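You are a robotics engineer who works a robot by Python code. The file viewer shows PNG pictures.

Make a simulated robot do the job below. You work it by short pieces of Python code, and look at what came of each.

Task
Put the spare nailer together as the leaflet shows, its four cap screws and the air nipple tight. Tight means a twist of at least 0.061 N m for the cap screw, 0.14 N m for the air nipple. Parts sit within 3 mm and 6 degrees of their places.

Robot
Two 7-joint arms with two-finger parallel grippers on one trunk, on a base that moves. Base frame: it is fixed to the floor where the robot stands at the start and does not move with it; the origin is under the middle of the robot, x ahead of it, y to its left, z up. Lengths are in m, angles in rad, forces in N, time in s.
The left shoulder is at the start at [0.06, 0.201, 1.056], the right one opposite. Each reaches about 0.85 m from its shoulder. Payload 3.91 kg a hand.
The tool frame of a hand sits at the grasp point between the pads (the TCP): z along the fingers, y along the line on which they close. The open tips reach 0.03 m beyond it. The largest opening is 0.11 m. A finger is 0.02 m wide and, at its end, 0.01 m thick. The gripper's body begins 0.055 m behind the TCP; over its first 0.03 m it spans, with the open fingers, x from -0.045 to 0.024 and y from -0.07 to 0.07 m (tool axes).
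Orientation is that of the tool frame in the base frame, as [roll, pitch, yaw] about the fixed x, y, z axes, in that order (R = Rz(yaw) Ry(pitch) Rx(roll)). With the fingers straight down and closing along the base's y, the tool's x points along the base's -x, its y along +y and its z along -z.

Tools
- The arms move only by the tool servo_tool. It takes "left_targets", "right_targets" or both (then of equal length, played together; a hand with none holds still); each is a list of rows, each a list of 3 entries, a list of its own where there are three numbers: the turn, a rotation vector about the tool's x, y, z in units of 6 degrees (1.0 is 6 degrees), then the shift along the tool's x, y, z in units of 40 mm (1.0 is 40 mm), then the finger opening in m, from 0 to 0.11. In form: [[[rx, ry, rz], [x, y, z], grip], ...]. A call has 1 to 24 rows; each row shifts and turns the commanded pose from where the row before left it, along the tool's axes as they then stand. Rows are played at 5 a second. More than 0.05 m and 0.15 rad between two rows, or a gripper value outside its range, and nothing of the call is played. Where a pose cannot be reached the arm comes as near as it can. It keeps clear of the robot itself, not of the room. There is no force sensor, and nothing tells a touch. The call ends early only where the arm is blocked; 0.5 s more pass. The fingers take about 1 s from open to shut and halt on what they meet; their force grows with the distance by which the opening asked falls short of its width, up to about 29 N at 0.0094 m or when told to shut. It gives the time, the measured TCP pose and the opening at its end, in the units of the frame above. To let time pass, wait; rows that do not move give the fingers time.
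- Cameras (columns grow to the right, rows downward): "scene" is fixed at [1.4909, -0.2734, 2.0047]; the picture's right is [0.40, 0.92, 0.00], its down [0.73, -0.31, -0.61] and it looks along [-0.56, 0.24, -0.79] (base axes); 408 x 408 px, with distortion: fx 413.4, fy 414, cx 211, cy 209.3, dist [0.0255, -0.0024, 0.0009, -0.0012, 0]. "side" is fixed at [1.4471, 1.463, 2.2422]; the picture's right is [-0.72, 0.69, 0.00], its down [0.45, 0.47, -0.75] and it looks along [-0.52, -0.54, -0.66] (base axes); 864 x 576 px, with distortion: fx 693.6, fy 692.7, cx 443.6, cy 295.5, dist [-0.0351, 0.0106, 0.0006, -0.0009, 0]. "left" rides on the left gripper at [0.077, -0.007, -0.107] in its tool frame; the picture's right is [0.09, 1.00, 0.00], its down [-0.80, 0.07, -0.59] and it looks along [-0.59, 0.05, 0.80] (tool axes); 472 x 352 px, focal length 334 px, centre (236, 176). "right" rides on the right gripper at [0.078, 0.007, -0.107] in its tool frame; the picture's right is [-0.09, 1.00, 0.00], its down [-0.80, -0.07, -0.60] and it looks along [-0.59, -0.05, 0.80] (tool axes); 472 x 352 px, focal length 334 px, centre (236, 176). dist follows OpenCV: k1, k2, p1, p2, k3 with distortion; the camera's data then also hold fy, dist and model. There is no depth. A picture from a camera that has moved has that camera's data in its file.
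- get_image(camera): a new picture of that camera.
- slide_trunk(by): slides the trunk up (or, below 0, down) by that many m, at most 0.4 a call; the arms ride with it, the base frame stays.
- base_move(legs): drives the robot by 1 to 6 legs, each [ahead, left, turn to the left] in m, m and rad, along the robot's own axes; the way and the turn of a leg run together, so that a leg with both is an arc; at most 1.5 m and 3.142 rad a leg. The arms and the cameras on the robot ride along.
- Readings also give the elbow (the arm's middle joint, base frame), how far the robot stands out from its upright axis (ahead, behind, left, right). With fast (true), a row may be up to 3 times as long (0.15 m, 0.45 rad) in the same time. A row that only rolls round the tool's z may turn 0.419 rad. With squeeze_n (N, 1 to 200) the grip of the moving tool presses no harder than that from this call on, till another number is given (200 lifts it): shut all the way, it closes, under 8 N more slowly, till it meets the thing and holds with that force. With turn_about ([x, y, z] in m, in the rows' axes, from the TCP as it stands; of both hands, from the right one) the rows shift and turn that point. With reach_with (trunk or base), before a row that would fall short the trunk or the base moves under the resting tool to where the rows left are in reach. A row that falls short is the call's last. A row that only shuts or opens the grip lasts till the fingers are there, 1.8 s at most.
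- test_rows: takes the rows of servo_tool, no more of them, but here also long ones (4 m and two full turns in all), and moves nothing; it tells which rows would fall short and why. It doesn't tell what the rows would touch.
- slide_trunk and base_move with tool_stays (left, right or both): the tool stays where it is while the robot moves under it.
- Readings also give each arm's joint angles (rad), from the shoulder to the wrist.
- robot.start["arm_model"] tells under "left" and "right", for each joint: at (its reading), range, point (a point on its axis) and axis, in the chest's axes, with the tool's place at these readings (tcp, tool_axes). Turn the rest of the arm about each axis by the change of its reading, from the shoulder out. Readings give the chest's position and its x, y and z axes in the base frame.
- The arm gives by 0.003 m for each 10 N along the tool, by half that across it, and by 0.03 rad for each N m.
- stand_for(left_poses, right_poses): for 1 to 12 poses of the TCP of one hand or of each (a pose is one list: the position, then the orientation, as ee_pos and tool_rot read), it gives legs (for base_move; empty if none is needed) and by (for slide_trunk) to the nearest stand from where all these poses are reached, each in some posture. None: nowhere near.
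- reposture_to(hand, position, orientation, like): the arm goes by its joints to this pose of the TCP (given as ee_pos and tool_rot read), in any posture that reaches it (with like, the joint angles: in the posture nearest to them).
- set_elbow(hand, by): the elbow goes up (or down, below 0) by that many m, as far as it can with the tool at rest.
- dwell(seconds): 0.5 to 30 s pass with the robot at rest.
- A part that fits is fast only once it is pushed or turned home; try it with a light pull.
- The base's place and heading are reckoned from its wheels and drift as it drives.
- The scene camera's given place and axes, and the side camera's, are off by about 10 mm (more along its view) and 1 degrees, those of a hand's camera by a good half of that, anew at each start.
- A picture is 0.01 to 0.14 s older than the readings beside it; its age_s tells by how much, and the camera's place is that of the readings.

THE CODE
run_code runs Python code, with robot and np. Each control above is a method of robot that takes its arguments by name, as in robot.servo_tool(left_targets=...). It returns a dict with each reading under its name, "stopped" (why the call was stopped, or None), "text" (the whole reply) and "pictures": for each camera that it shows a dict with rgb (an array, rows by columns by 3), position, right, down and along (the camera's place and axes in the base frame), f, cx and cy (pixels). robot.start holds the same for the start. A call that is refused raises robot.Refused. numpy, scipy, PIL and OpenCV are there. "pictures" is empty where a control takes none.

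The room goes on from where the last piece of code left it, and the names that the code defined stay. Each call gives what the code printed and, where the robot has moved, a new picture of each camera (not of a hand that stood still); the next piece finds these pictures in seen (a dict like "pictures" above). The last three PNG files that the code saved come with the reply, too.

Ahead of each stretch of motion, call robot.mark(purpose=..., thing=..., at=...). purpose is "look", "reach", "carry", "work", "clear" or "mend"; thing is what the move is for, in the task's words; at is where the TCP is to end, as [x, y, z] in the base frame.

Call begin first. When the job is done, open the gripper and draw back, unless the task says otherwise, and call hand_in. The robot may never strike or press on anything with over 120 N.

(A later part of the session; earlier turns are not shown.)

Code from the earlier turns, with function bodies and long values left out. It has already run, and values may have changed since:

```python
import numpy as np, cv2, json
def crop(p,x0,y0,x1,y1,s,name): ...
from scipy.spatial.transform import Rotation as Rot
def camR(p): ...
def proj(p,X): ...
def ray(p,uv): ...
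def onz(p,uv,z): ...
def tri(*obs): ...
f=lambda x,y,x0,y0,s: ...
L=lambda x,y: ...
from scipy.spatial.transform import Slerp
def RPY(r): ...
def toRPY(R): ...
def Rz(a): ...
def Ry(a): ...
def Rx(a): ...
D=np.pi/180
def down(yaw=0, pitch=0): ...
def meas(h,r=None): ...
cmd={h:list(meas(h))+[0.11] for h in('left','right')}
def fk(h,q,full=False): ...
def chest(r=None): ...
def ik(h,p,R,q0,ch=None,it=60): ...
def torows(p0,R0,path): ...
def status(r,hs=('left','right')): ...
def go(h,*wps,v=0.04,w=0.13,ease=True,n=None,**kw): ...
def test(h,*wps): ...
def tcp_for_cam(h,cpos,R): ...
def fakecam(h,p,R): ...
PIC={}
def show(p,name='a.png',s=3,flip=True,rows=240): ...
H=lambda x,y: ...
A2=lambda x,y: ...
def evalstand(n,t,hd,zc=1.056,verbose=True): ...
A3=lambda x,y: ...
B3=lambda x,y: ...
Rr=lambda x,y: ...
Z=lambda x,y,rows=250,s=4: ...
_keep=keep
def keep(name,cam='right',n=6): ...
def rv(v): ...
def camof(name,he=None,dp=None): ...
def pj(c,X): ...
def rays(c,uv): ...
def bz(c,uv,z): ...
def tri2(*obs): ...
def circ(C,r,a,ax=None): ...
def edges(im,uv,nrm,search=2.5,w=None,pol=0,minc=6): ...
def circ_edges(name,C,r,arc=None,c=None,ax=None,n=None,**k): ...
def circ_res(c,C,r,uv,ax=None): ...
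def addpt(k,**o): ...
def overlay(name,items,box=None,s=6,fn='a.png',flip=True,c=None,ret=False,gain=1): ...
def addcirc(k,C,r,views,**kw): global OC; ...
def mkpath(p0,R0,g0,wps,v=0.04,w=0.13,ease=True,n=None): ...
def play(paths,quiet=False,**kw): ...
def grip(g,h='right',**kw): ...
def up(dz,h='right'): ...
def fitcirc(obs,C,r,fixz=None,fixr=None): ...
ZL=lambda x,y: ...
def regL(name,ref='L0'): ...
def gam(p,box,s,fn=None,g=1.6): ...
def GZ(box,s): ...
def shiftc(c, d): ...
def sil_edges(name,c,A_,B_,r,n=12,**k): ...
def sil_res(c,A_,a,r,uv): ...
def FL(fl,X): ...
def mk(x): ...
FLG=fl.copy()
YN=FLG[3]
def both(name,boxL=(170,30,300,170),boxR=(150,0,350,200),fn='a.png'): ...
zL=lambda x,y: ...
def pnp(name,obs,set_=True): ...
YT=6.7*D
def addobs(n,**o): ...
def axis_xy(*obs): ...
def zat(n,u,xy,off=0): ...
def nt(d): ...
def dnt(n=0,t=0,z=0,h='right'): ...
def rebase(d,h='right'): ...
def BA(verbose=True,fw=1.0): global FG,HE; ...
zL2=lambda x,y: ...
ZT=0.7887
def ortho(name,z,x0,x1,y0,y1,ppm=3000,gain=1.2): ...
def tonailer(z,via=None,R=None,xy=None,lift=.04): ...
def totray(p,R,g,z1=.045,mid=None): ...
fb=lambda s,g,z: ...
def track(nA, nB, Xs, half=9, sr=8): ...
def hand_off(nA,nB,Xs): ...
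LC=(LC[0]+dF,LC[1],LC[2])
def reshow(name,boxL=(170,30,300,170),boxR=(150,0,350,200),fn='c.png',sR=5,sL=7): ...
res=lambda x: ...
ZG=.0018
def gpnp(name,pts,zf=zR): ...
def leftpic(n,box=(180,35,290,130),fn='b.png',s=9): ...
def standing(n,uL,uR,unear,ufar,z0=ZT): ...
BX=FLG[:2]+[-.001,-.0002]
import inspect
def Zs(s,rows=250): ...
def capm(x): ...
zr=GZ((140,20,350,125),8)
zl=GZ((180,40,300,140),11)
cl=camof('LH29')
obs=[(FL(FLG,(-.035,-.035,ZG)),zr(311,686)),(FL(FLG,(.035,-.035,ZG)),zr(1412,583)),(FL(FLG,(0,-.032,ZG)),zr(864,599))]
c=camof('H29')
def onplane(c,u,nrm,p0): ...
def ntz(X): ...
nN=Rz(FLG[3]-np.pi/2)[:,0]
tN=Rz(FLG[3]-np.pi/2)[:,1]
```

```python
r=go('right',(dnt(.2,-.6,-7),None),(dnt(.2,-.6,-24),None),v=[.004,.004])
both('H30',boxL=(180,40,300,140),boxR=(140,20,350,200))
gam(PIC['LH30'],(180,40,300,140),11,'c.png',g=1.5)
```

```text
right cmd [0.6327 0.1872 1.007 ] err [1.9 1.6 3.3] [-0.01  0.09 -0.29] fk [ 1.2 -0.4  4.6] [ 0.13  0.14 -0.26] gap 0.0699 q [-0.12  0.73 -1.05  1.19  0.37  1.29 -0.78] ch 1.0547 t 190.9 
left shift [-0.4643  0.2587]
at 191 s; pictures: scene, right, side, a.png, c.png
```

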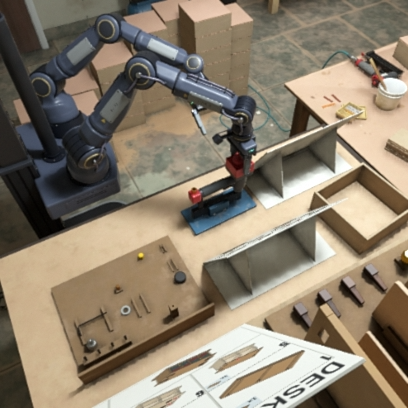

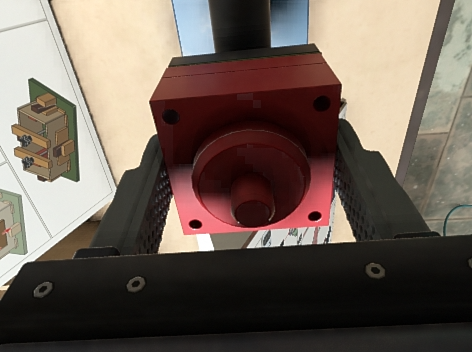

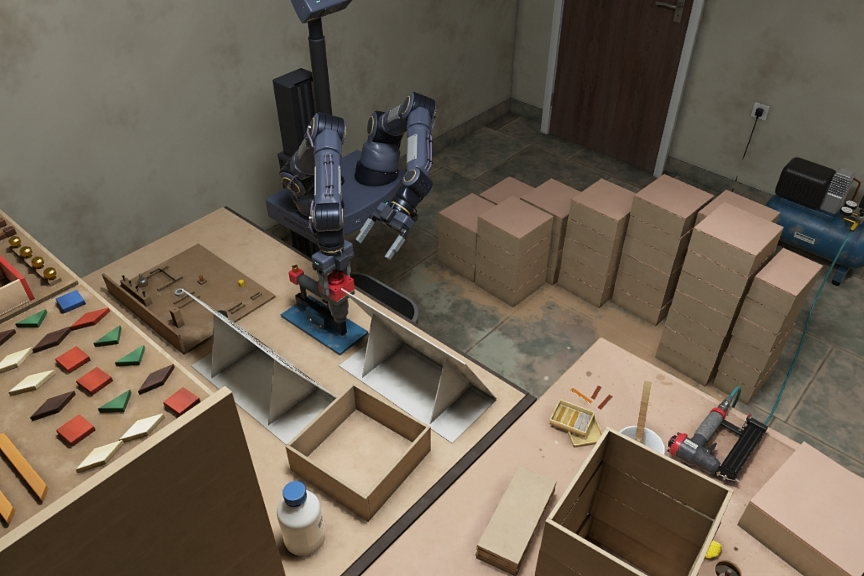

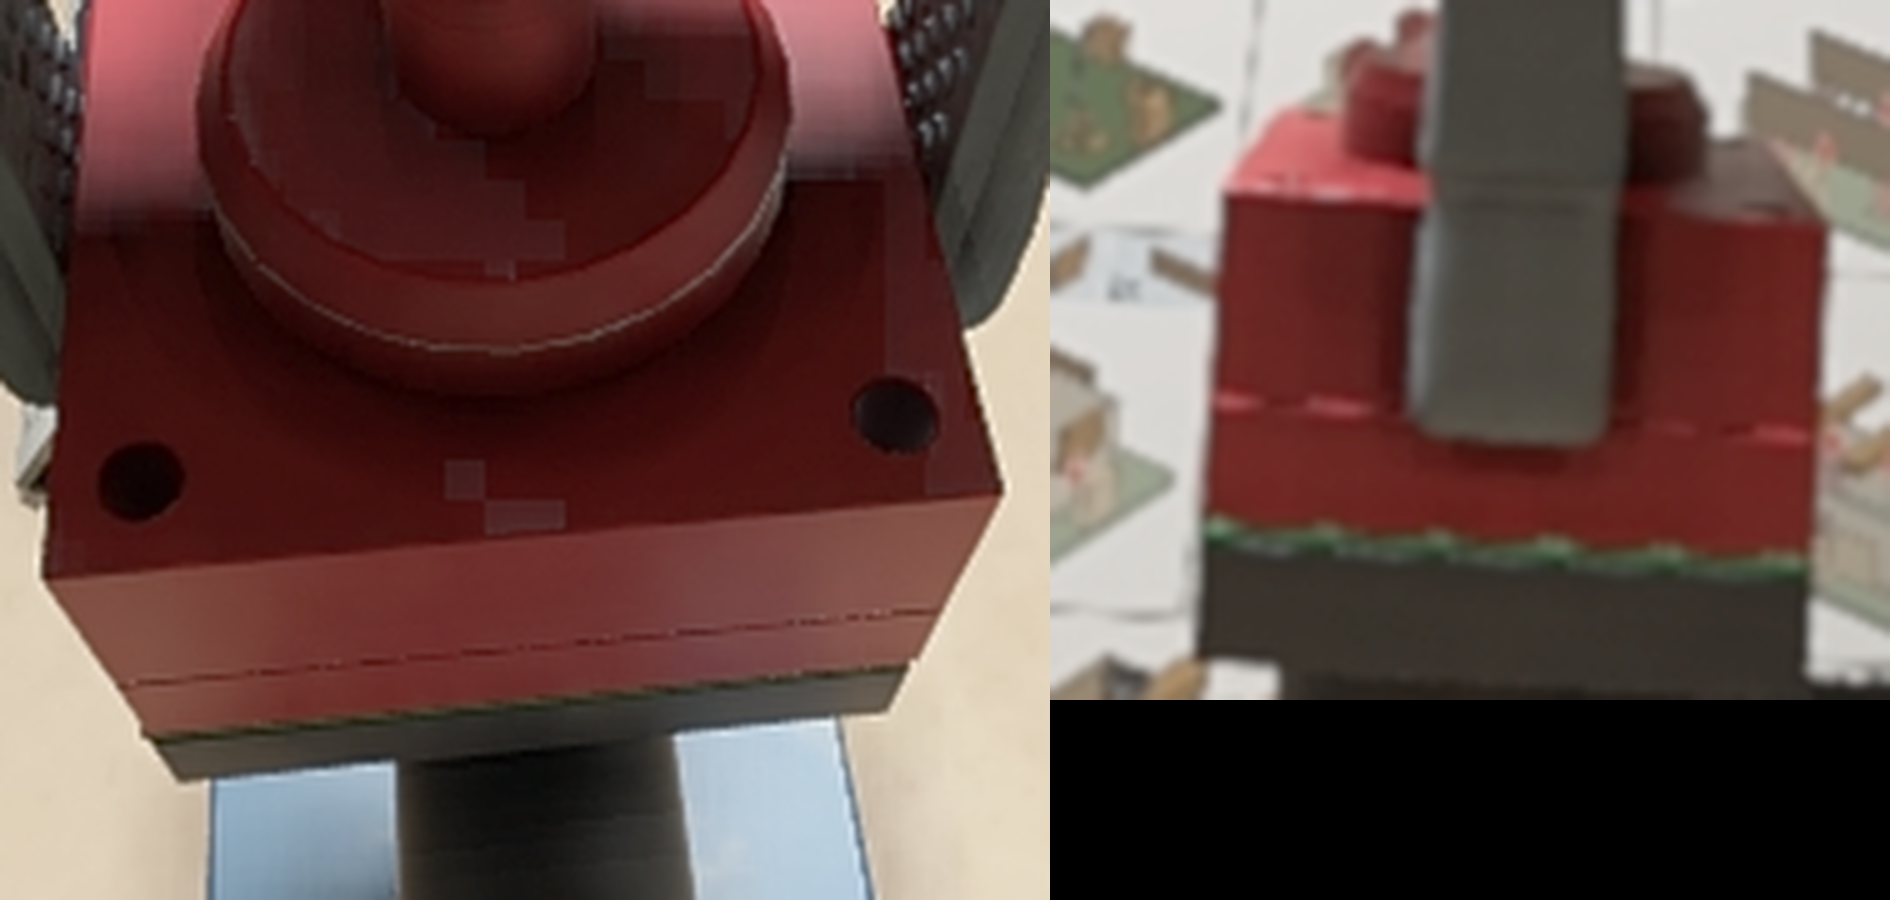

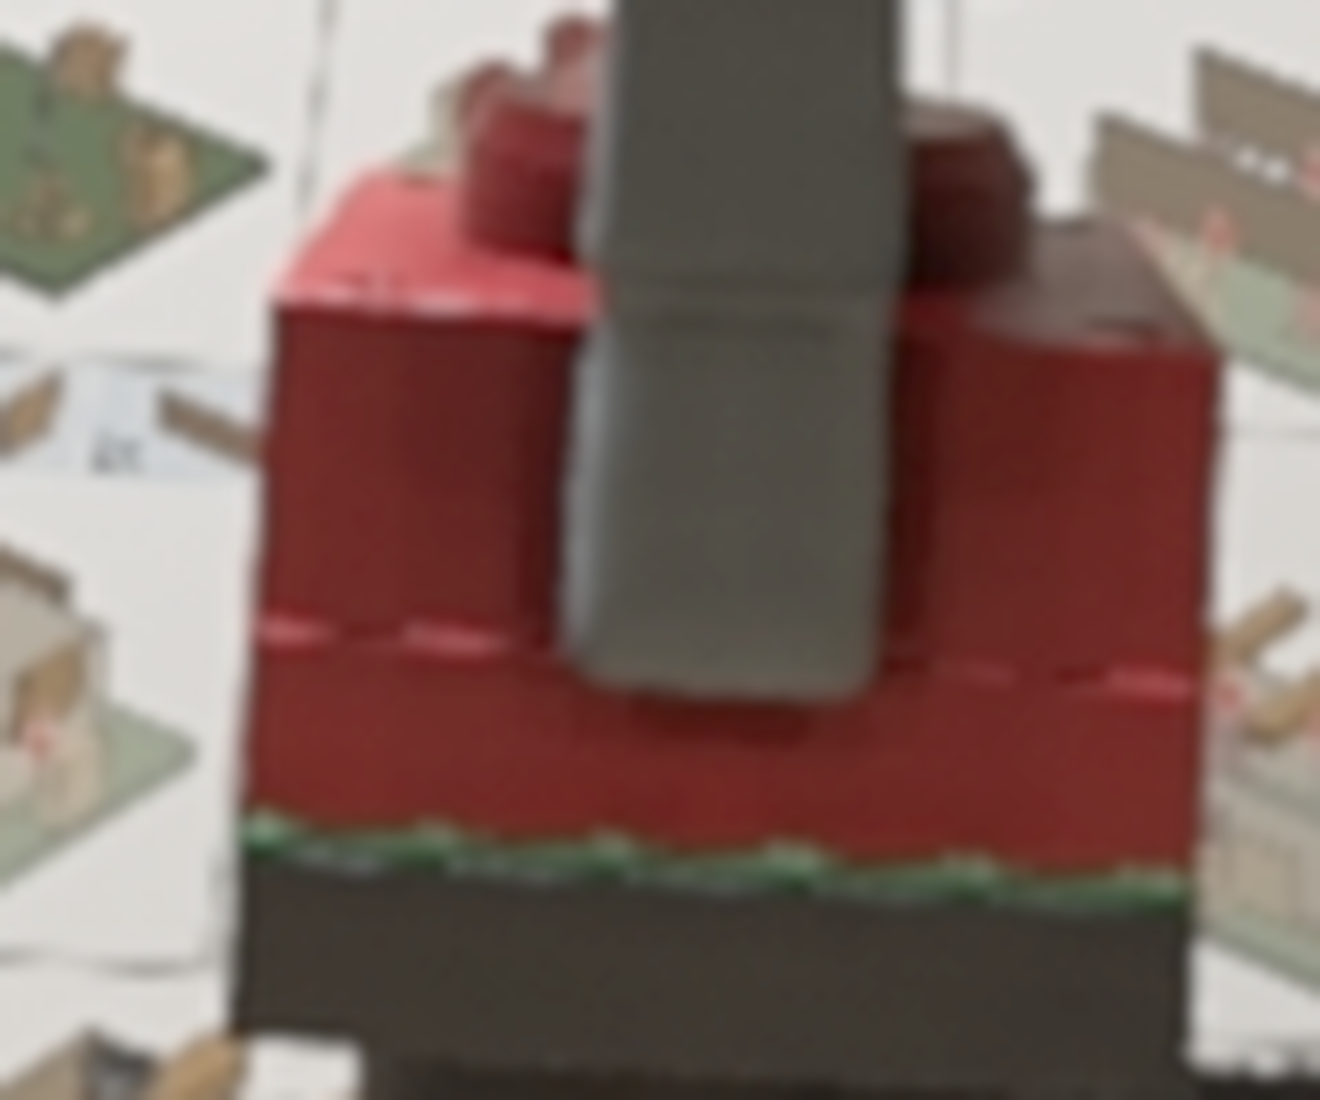

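```python
robot.mark(purpose='work',thing='red cap',at=[0.6327,0.1872,1.005])
r=go('right',(dnt(0,0,-2.2),None),n=1)
robot.mark(purpose='clear',thing='red cap',at=[0.6327,0.1872,1.075])
r=grip(0.086)
b=keep('LH31','left',8);b['lc']=shiftc(LC,regL('LH31')[0]);a=keep('H31')
gam(b,(180,40,300,140),11,'c.png',g=1.5)
gam(a,(140,20,350,240),5,'b.png',g=1.7)
SCR={'s4':np.array([0.994,-0.3414]),'s3':np.array([0.999,-0.381]),'s2':np.array([1.003,-0.421]),'s1':np.array([1.008,-0.461])}
for k in ('s4','s1'):
    for yw in (YT,YN):
        print(k,yw/D);test('right',([.68,.05,1.09],None),([*SCR[k],0.90],down(yw)),([*SCR[k],0.86],down(yw)))
```

```text
right cmd [0.6327 0.1872 1.0048] err [1.9 1.7 5.5] [-0.01  0.09 -0.29] fk [ 2.1 -0.5  6.8] [ 0.14  0.1  -0.35] gap 0.0699 q [-0.12  0.73 -1.05  1.19  0.37  1.29 -0.78] ch 1.0547 t 191.3 
right cmd [0.6327 0.1872 1.0048] err [1.2 0.4 0. ] [-0.08  0.2  -0.35] fk [ 0.5 -1.1  1.6] [ 0.01  0.21 -0.26] gap 0.086 q [-0.12  0.73 -1.05  1.2   0.37  1.28 -0.78] ch 1.0545 t 192.2 
s4 6.7
every row is in reach
s4 97.20967366693614
every row is in reach
s1 6.7
every row is in reach
s1 97.20967366693614
every row is in reach
at 192 s; pictures: scene, right, side, c.png, b.png
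```

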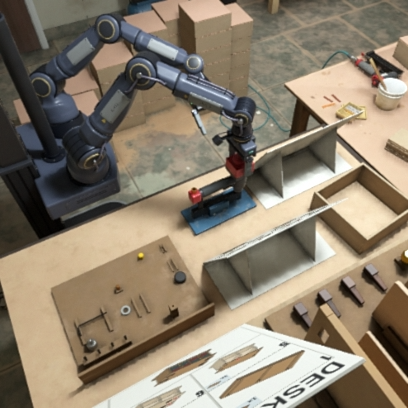

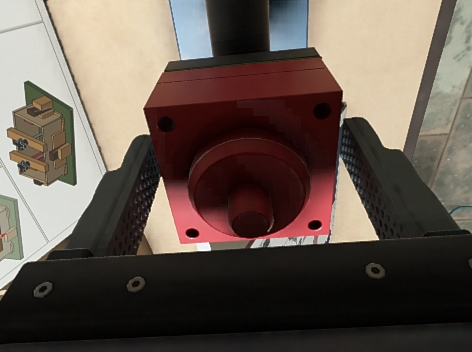

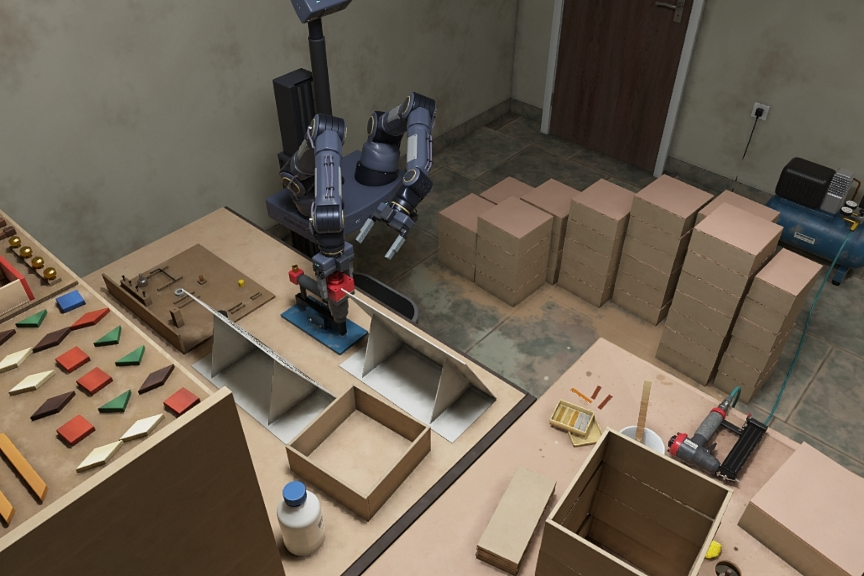

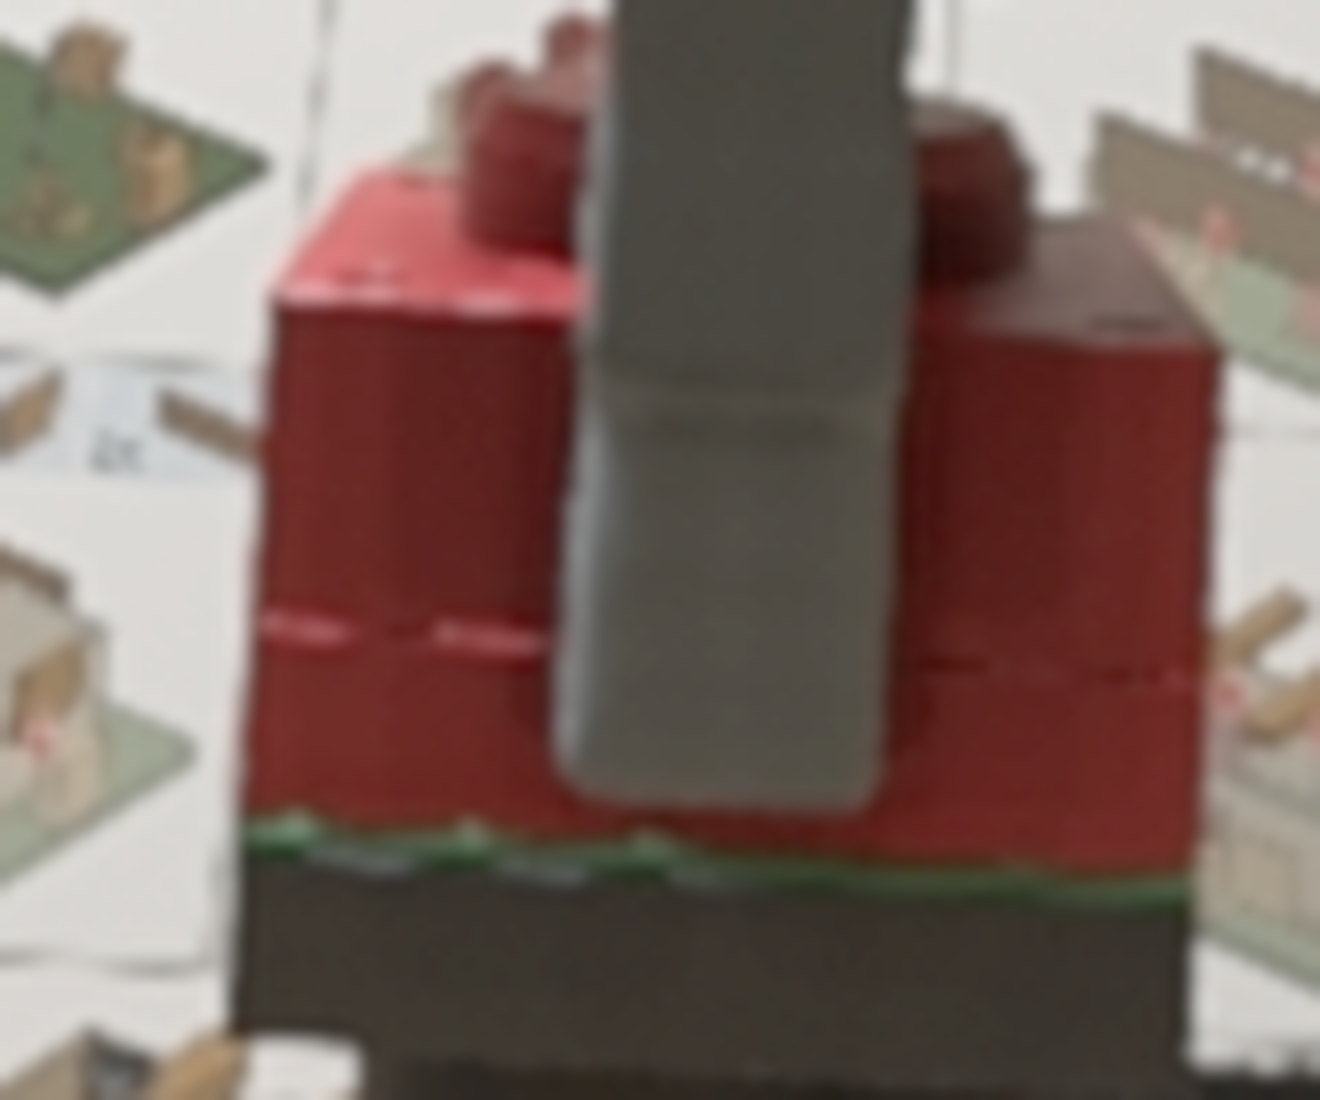

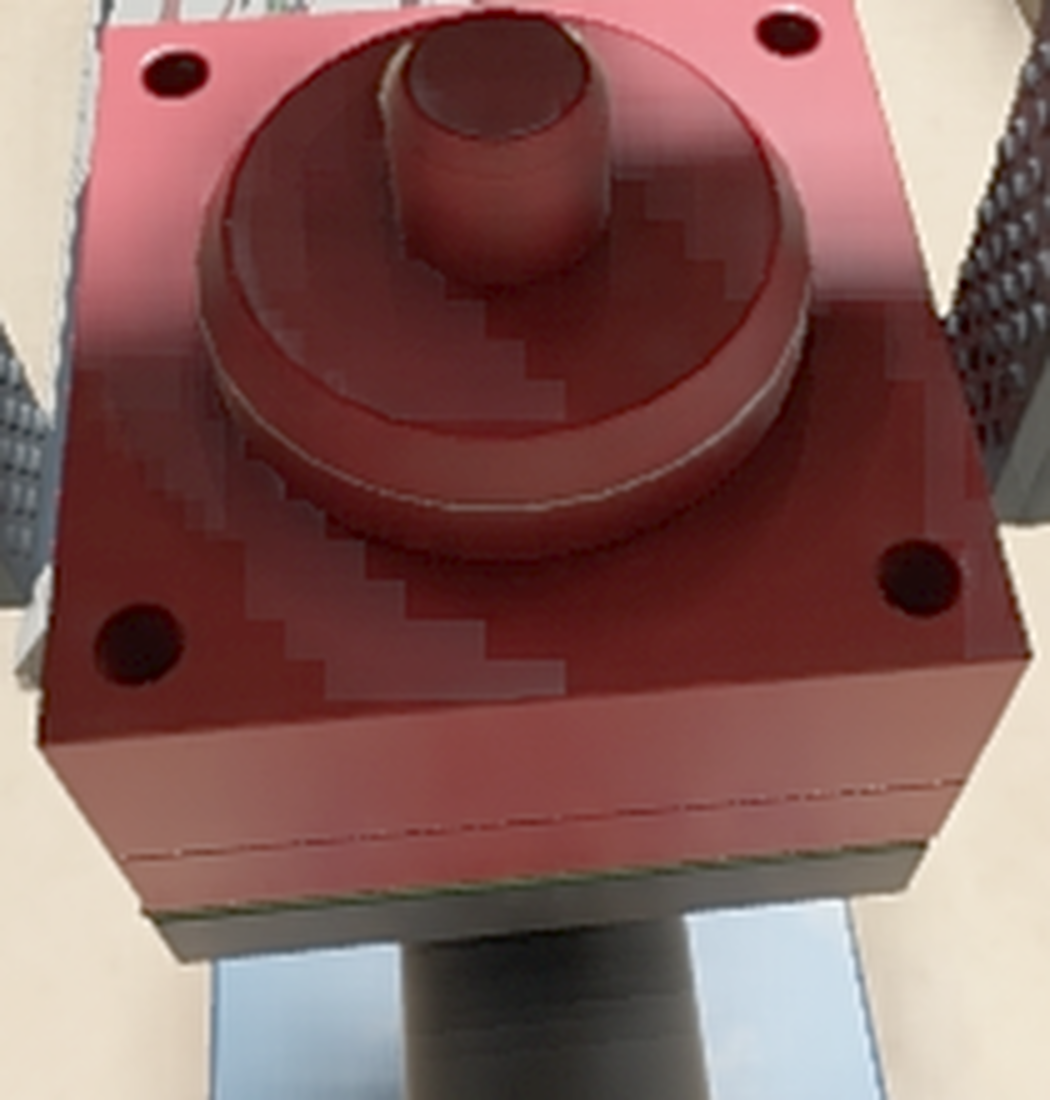

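```python
robot.mark(purpose='reach',thing='cap screw',at=[*SCR['s4'],0.864])
p0=cmd['right'][0];sl=Slerp([0,1],Rot.from_matrix([down(YN),down(YT)]));Rg=down(YT)
W=[(p0+[0,0,.06],None),([0.675,0.07,1.085],sl(.15).as_matrix()),([0.76,-0.12,1.05],sl(.5).as_matrix(),.024),([0.92,-0.29,0.975],sl(.9).as_matrix()),([*SCR['s4'],0.925],Rg),([*SCR['s4'],0.89],Rg)]
r=go('right',*W,v=[.03,.045,.047,.047,.04,.016])
a=keep('W1');show(a,'a.png',4,rows=250)
```

```text
right cmd [ 0.994  -0.3414  0.89  ] err [ 0.3  0.8 -0.3] [ 0.05 -0.11  0.04] fk [-0.6  0.7  1.7] [ 0.12 -0.11  0.05] gap 0.0238 q [-0.92 -0.86 -2.17  0.95 -0.7   1.25  0.09] ch 1.0555 t 198.1
at 198 s; pictures: scene, right, side, a.png
```

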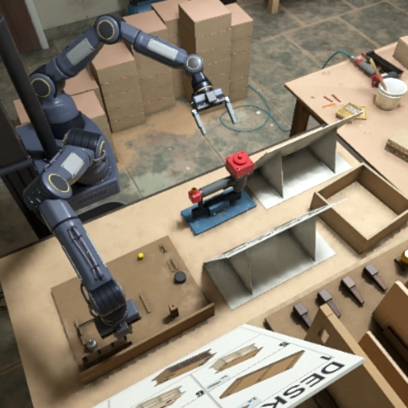

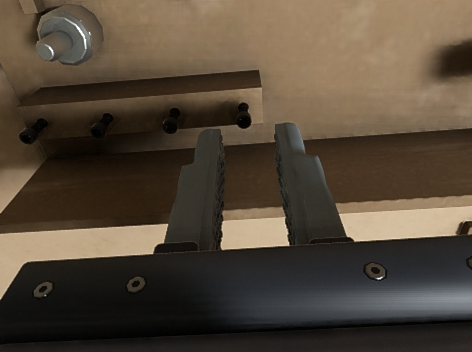

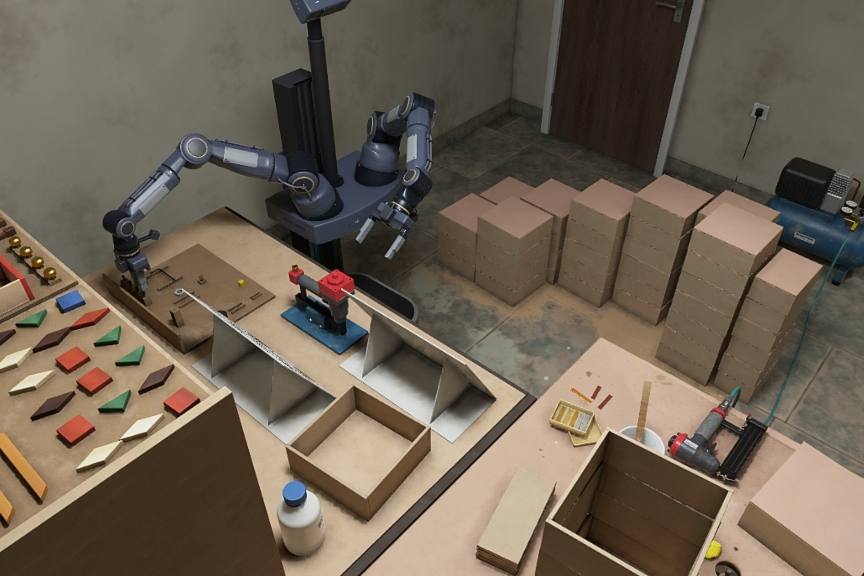

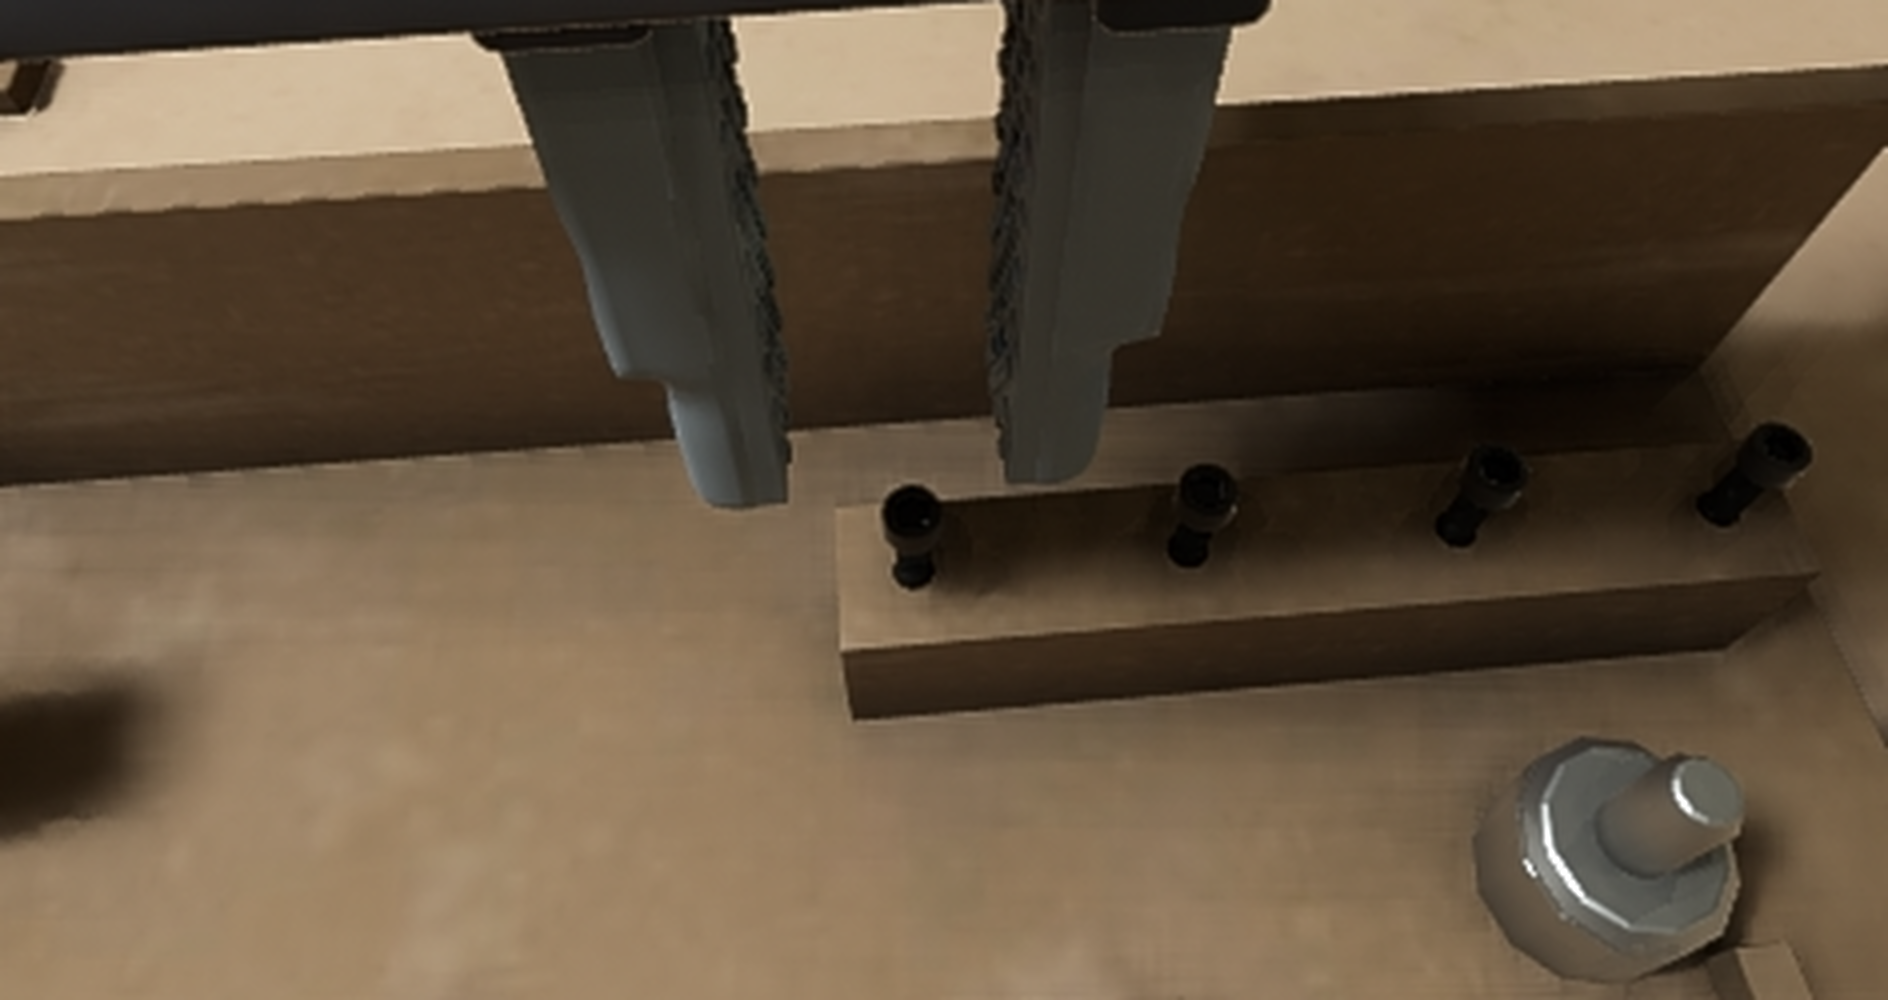

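```python
a=keep('W1',n=16)
gam(a,(150,95,265,145),15,'a.png',g=2.6)
gam(a,(10,100,125,150),15,'b.png',g=2.6)
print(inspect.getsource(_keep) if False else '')
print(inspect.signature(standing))
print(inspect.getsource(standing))
```

```text
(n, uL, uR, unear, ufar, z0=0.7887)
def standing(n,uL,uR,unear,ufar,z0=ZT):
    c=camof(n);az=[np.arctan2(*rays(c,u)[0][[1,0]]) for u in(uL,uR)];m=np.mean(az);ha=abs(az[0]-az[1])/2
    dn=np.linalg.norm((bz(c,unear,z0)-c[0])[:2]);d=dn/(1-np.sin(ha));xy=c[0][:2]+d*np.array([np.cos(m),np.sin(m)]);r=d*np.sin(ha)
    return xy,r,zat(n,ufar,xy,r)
at 198 s; pictures: a.png, b.png
```

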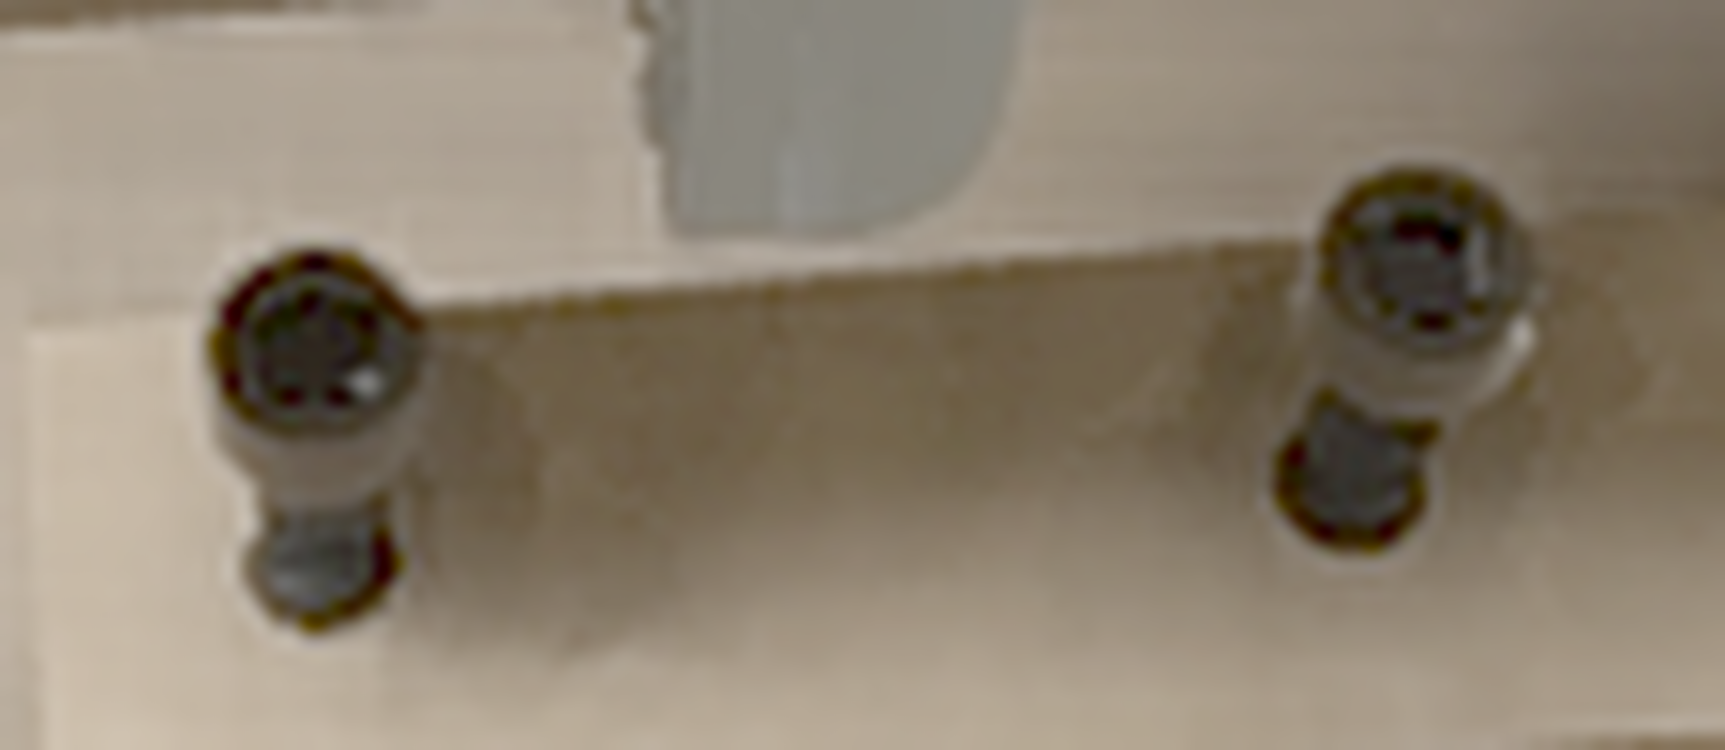

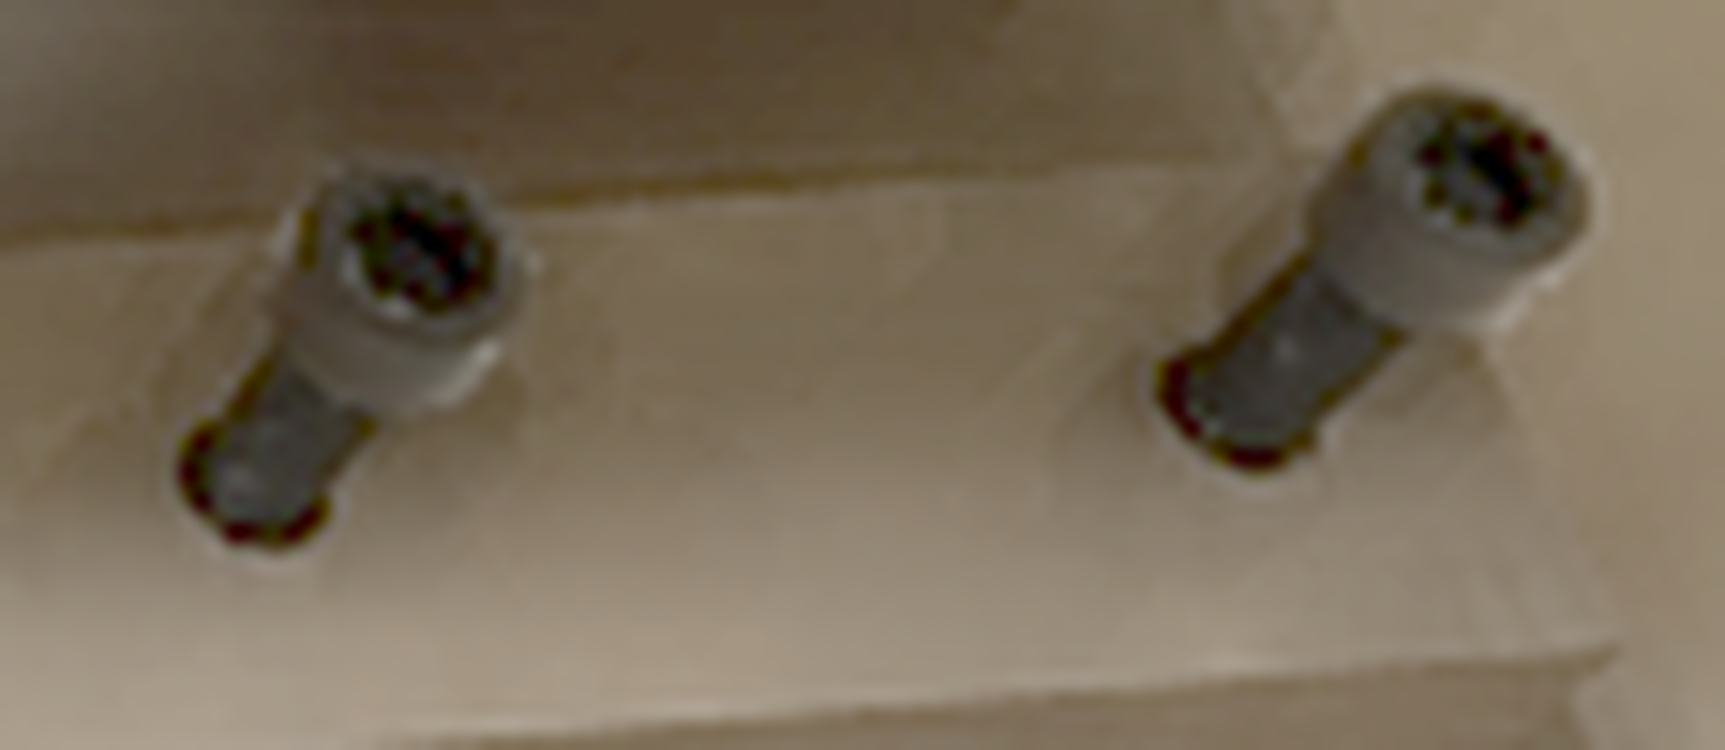

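```python
c=camof('W1');za=GZ((150,95,265,145),15);zb=GZ((10,100,125,150),15)
# block height from its front corners
for ub,ut in [((853,719),(842,651)),((1727,648),(1818,574))]:
    B=bz(c,Z(*ub),ZT);print('corner',B,zat('W1',Z(*ut),B[:2]))
hb={'s4':za(323,562),'s3':za(1352,481),'s2':zb(254,481),'s1':zb(1239,401)}
ht={'s4':za(316,345),'s3':za(1426,261),'s2':zb(415,256),'s1':zb(1476,179)}
for ZB in (0.816,0.818,0.820):
  for k in hb:
    B=bz(c,hb[k],ZB);zt=zat('W1',ht[k],B[:2]);T=bz(c,ht[k],zt);print(ZB,k,B,round(zt,4),nt(T-B))
d=np.linalg.norm(bz(c,za(211,345),.837)-bz(c,za(422,345),.837));print('head d',d,'shank',np.linalg.norm(bz(c,za(266,515),.822)-bz(c,za(386,510),.822)),'hole',np.linalg.norm(bz(c,za(248,565),.818)-bz(c,za(398,560),.818)))
B=bz(c,hb['s4'],.818);print('head bottom',zat('W1',za(320,507),B[:2],-d/2),'top near',zat('W1',za(317,437),B[:2],-d/2),'top far',zat('W1',za(315,252),B[:2],d/2))
# nipple
print(standing('W1',Z(1476,850),Z(1741,890),Z(1540,963),Z(1640,745)))
```

```text
corner [ 0.9815 -0.334   0.7887] 0.8179151030888372
corner [ 0.9964 -0.4766  0.7887] 0.8170059976548063
0.816 s4 [ 0.9948 -0.3434  0.816 ] 0.8348 [0.01 0.12]
0.816 s3 [ 0.9992 -0.3841  0.816 ] 0.8345 [0.12 0.22]
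0.816 s2 [ 1.0034 -0.4247  0.816 ] 0.8348 [0.05 0.04]
0.816 s1 [ 1.008  -0.4657  0.816 ] 0.8344 [-0.06 -0.04]
0.818 s4 [ 0.9939 -0.3434  0.818 ] 0.8366 [0.01 0.12]
0.818 s3 [ 0.9982 -0.3837  0.818 ] 0.8363 [0.12 0.21]
0.818 s2 [ 1.0024 -0.4239  0.818 ] 0.8366 [0.05 0.04]
0.818 s1 [ 1.0069 -0.4644  0.818 ] 0.8362 [-0.06 -0.04]
0.82 s4 [ 0.993  -0.3435  0.82  ] 0.8384 [0.01 0.12]
0.82 s3 [ 0.9973 -0.3833  0.82  ] 0.8381 [0.12 0.21]
0.82 s2 [ 1.0014 -0.423   0.82  ] 0.8384 [0.04 0.04]
0.82 s1 [ 1.0059 -0.4631  0.82  ] 0.838 [-0.06 -0.04]
head d 0.007523525672244089 shank 0.004579641790132563 hole 0.005815351030933915
head bottom 0.8311430854422427 top near 0.8369275176297414 top far 0.8364793596324389
(array([ 0.9596, -0.4404]), np.float64(0.009968989542501982), np.float64(0.8134356334358327))
at 198 s; pictures: none, as the robot has not moved
```

```python
SCR={'s4':np.array([0.9941,-0.3434]),'s3':np.array([0.9984,-0.3837]),'s2':np.array([1.0026,-0.4241]),'s1':np.array([1.0071,-0.4647])}
r=go('right',([*SCR['s4'],0.873],None,.018),([*SCR['s4'],0.8612],None),v=[.009,.006])
a=keep('W2',n=10);gam(a,(190,95,310,175),12,'a.png',g=2.2)
c=camof('W2');zz=GZ((190,95,310,175),12)
print(pj(c,[*SCR['s4'],.8362]),pj(c,[*SCR['s4'],.8175]))
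```

```text
right cmd [ 0.9941 -0.3434  0.8612] err [-0.5 -0.7 -0.4] [-0.1   0.05 -0.02] fk [-1.1 -0.1  1.8] [-0.08  0.   -0.01] gap 0.0175 q [-0.93 -0.91 -2.19  0.95 -0.73  1.21  0.1 ] ch 1.0555 t 199.3 
[[248.0117 149.3944]] [[247.3049 130.4035]]
at 199 s; pictures: scene, right, side, a.png
```

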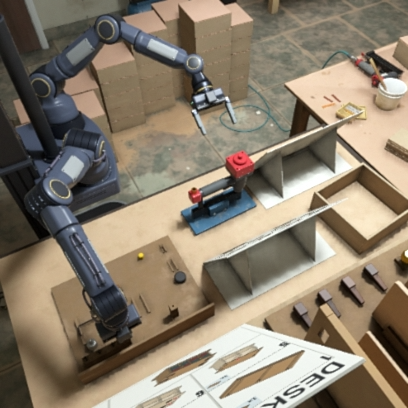

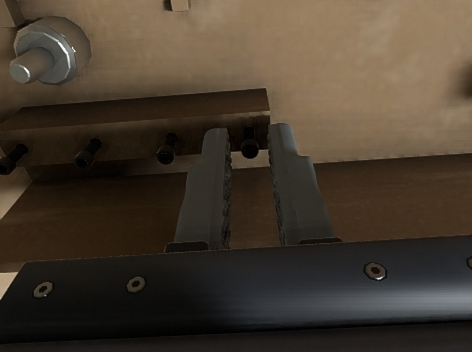

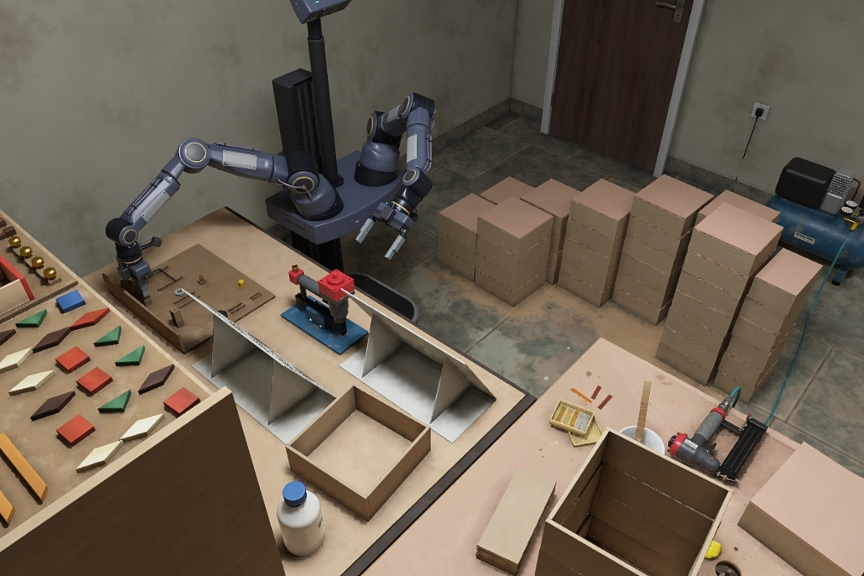

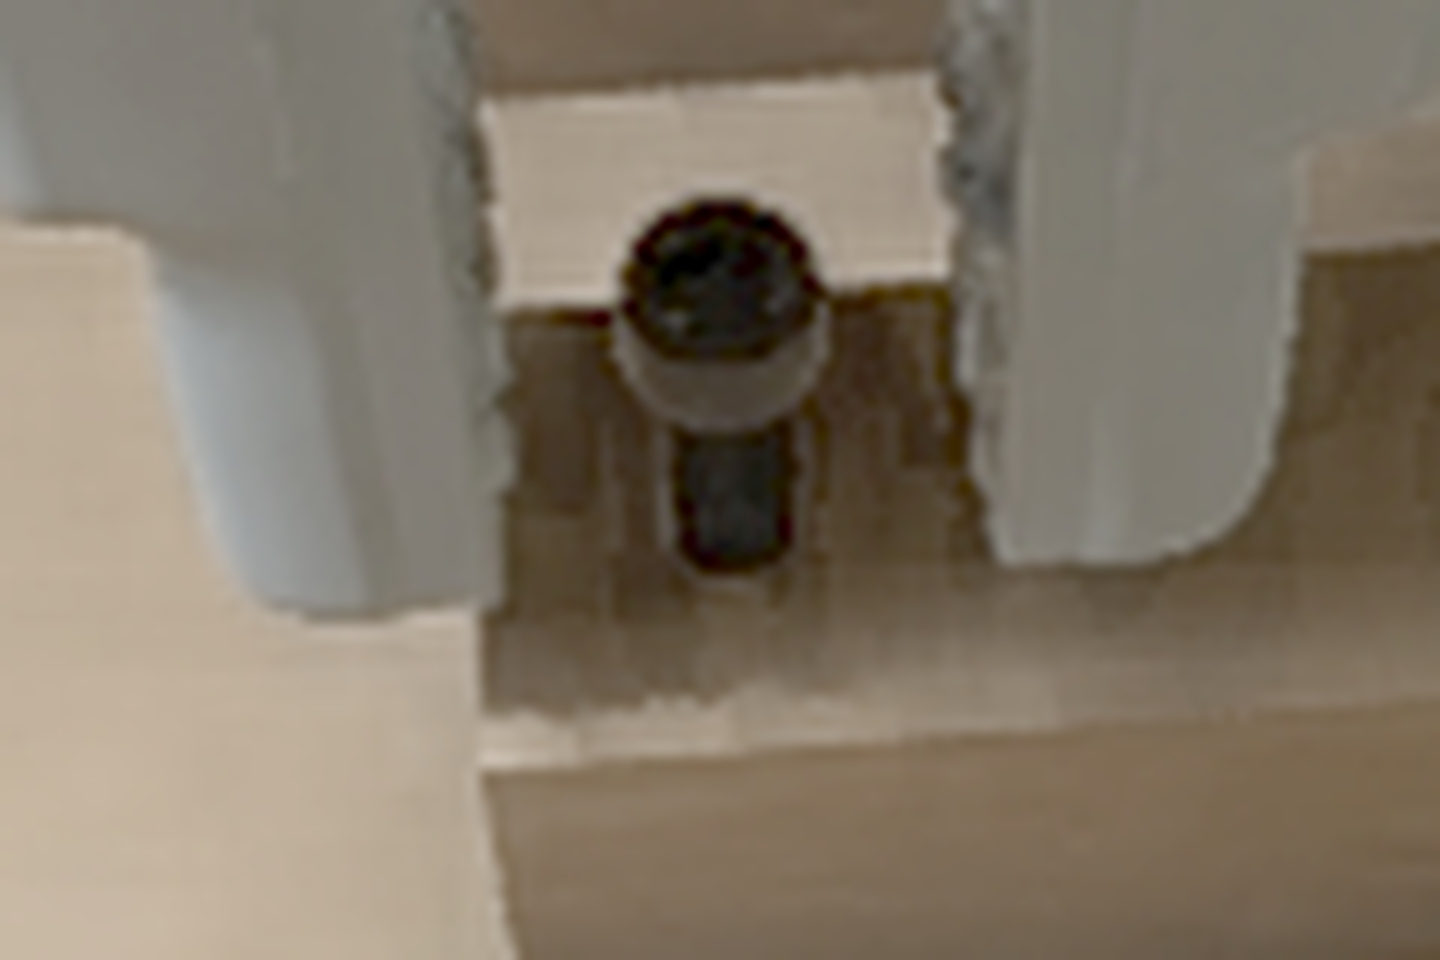

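```python
c1=camof('W1')
Xs=[np.r_[SCR[k],.8362] for k in ('s3','s2','s1')]+[bz(c1,Z(842,651),.8175),bz(c1,Z(1706,792),.835)]
show(PIC['W2'],'a.png',4,rows=250)
try:
    d=hand_off('W1','W2',Xs)
except Exception as e: print(e)
```

```text
W2 hand offset mm [-1.13 -0.57  0.24] deg [-0.06  0.08  0.14] res [ 0.1 -0.1  0.2 -0.1 -0.3  0.2]
at 199 s; pictures: a.png
```

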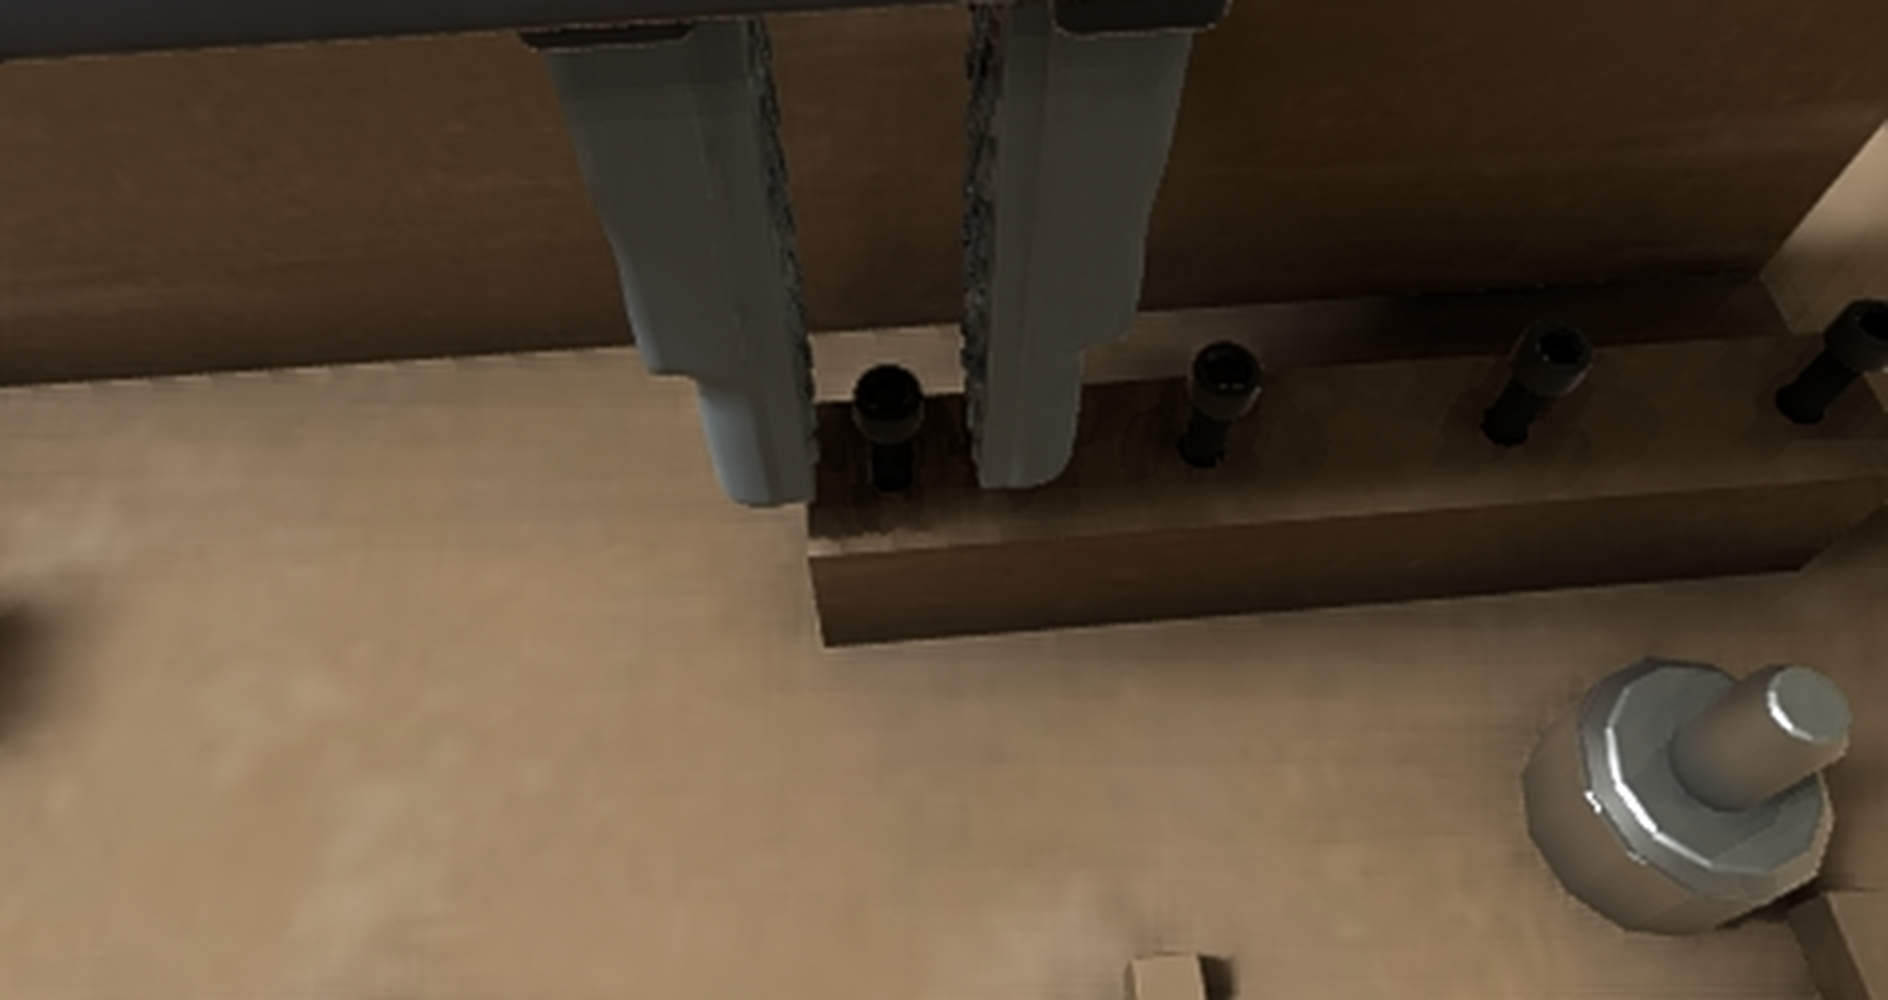

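```python
r=play({'right':[(cmd['right'][0]+[.0008,.0004,-.0002],cmd['right'][1],.018),(cmd['right'][0]+[.0008,.0004,-.0002],cmd['right'][1],0.0)]},squeeze_n=200)
a=keep('W3',n=10);gam(a,(190,95,310,175),12,'a.png',g=2.2)
```

```text
right cmd [ 0.9949 -0.343   0.861 ] err [ 1.1  1.6 -2.5] [-0.1   0.05 -0.02] fk [-0.2  0.3  1.2] [-0.11  0.07  0.  ] gap 0.007 q [-0.94 -0.91 -2.19  0.94 -0.73  1.21  0.1 ] ch 1.0555 t 199.9
at 200 s; pictures: scene, right, side, a.png
```

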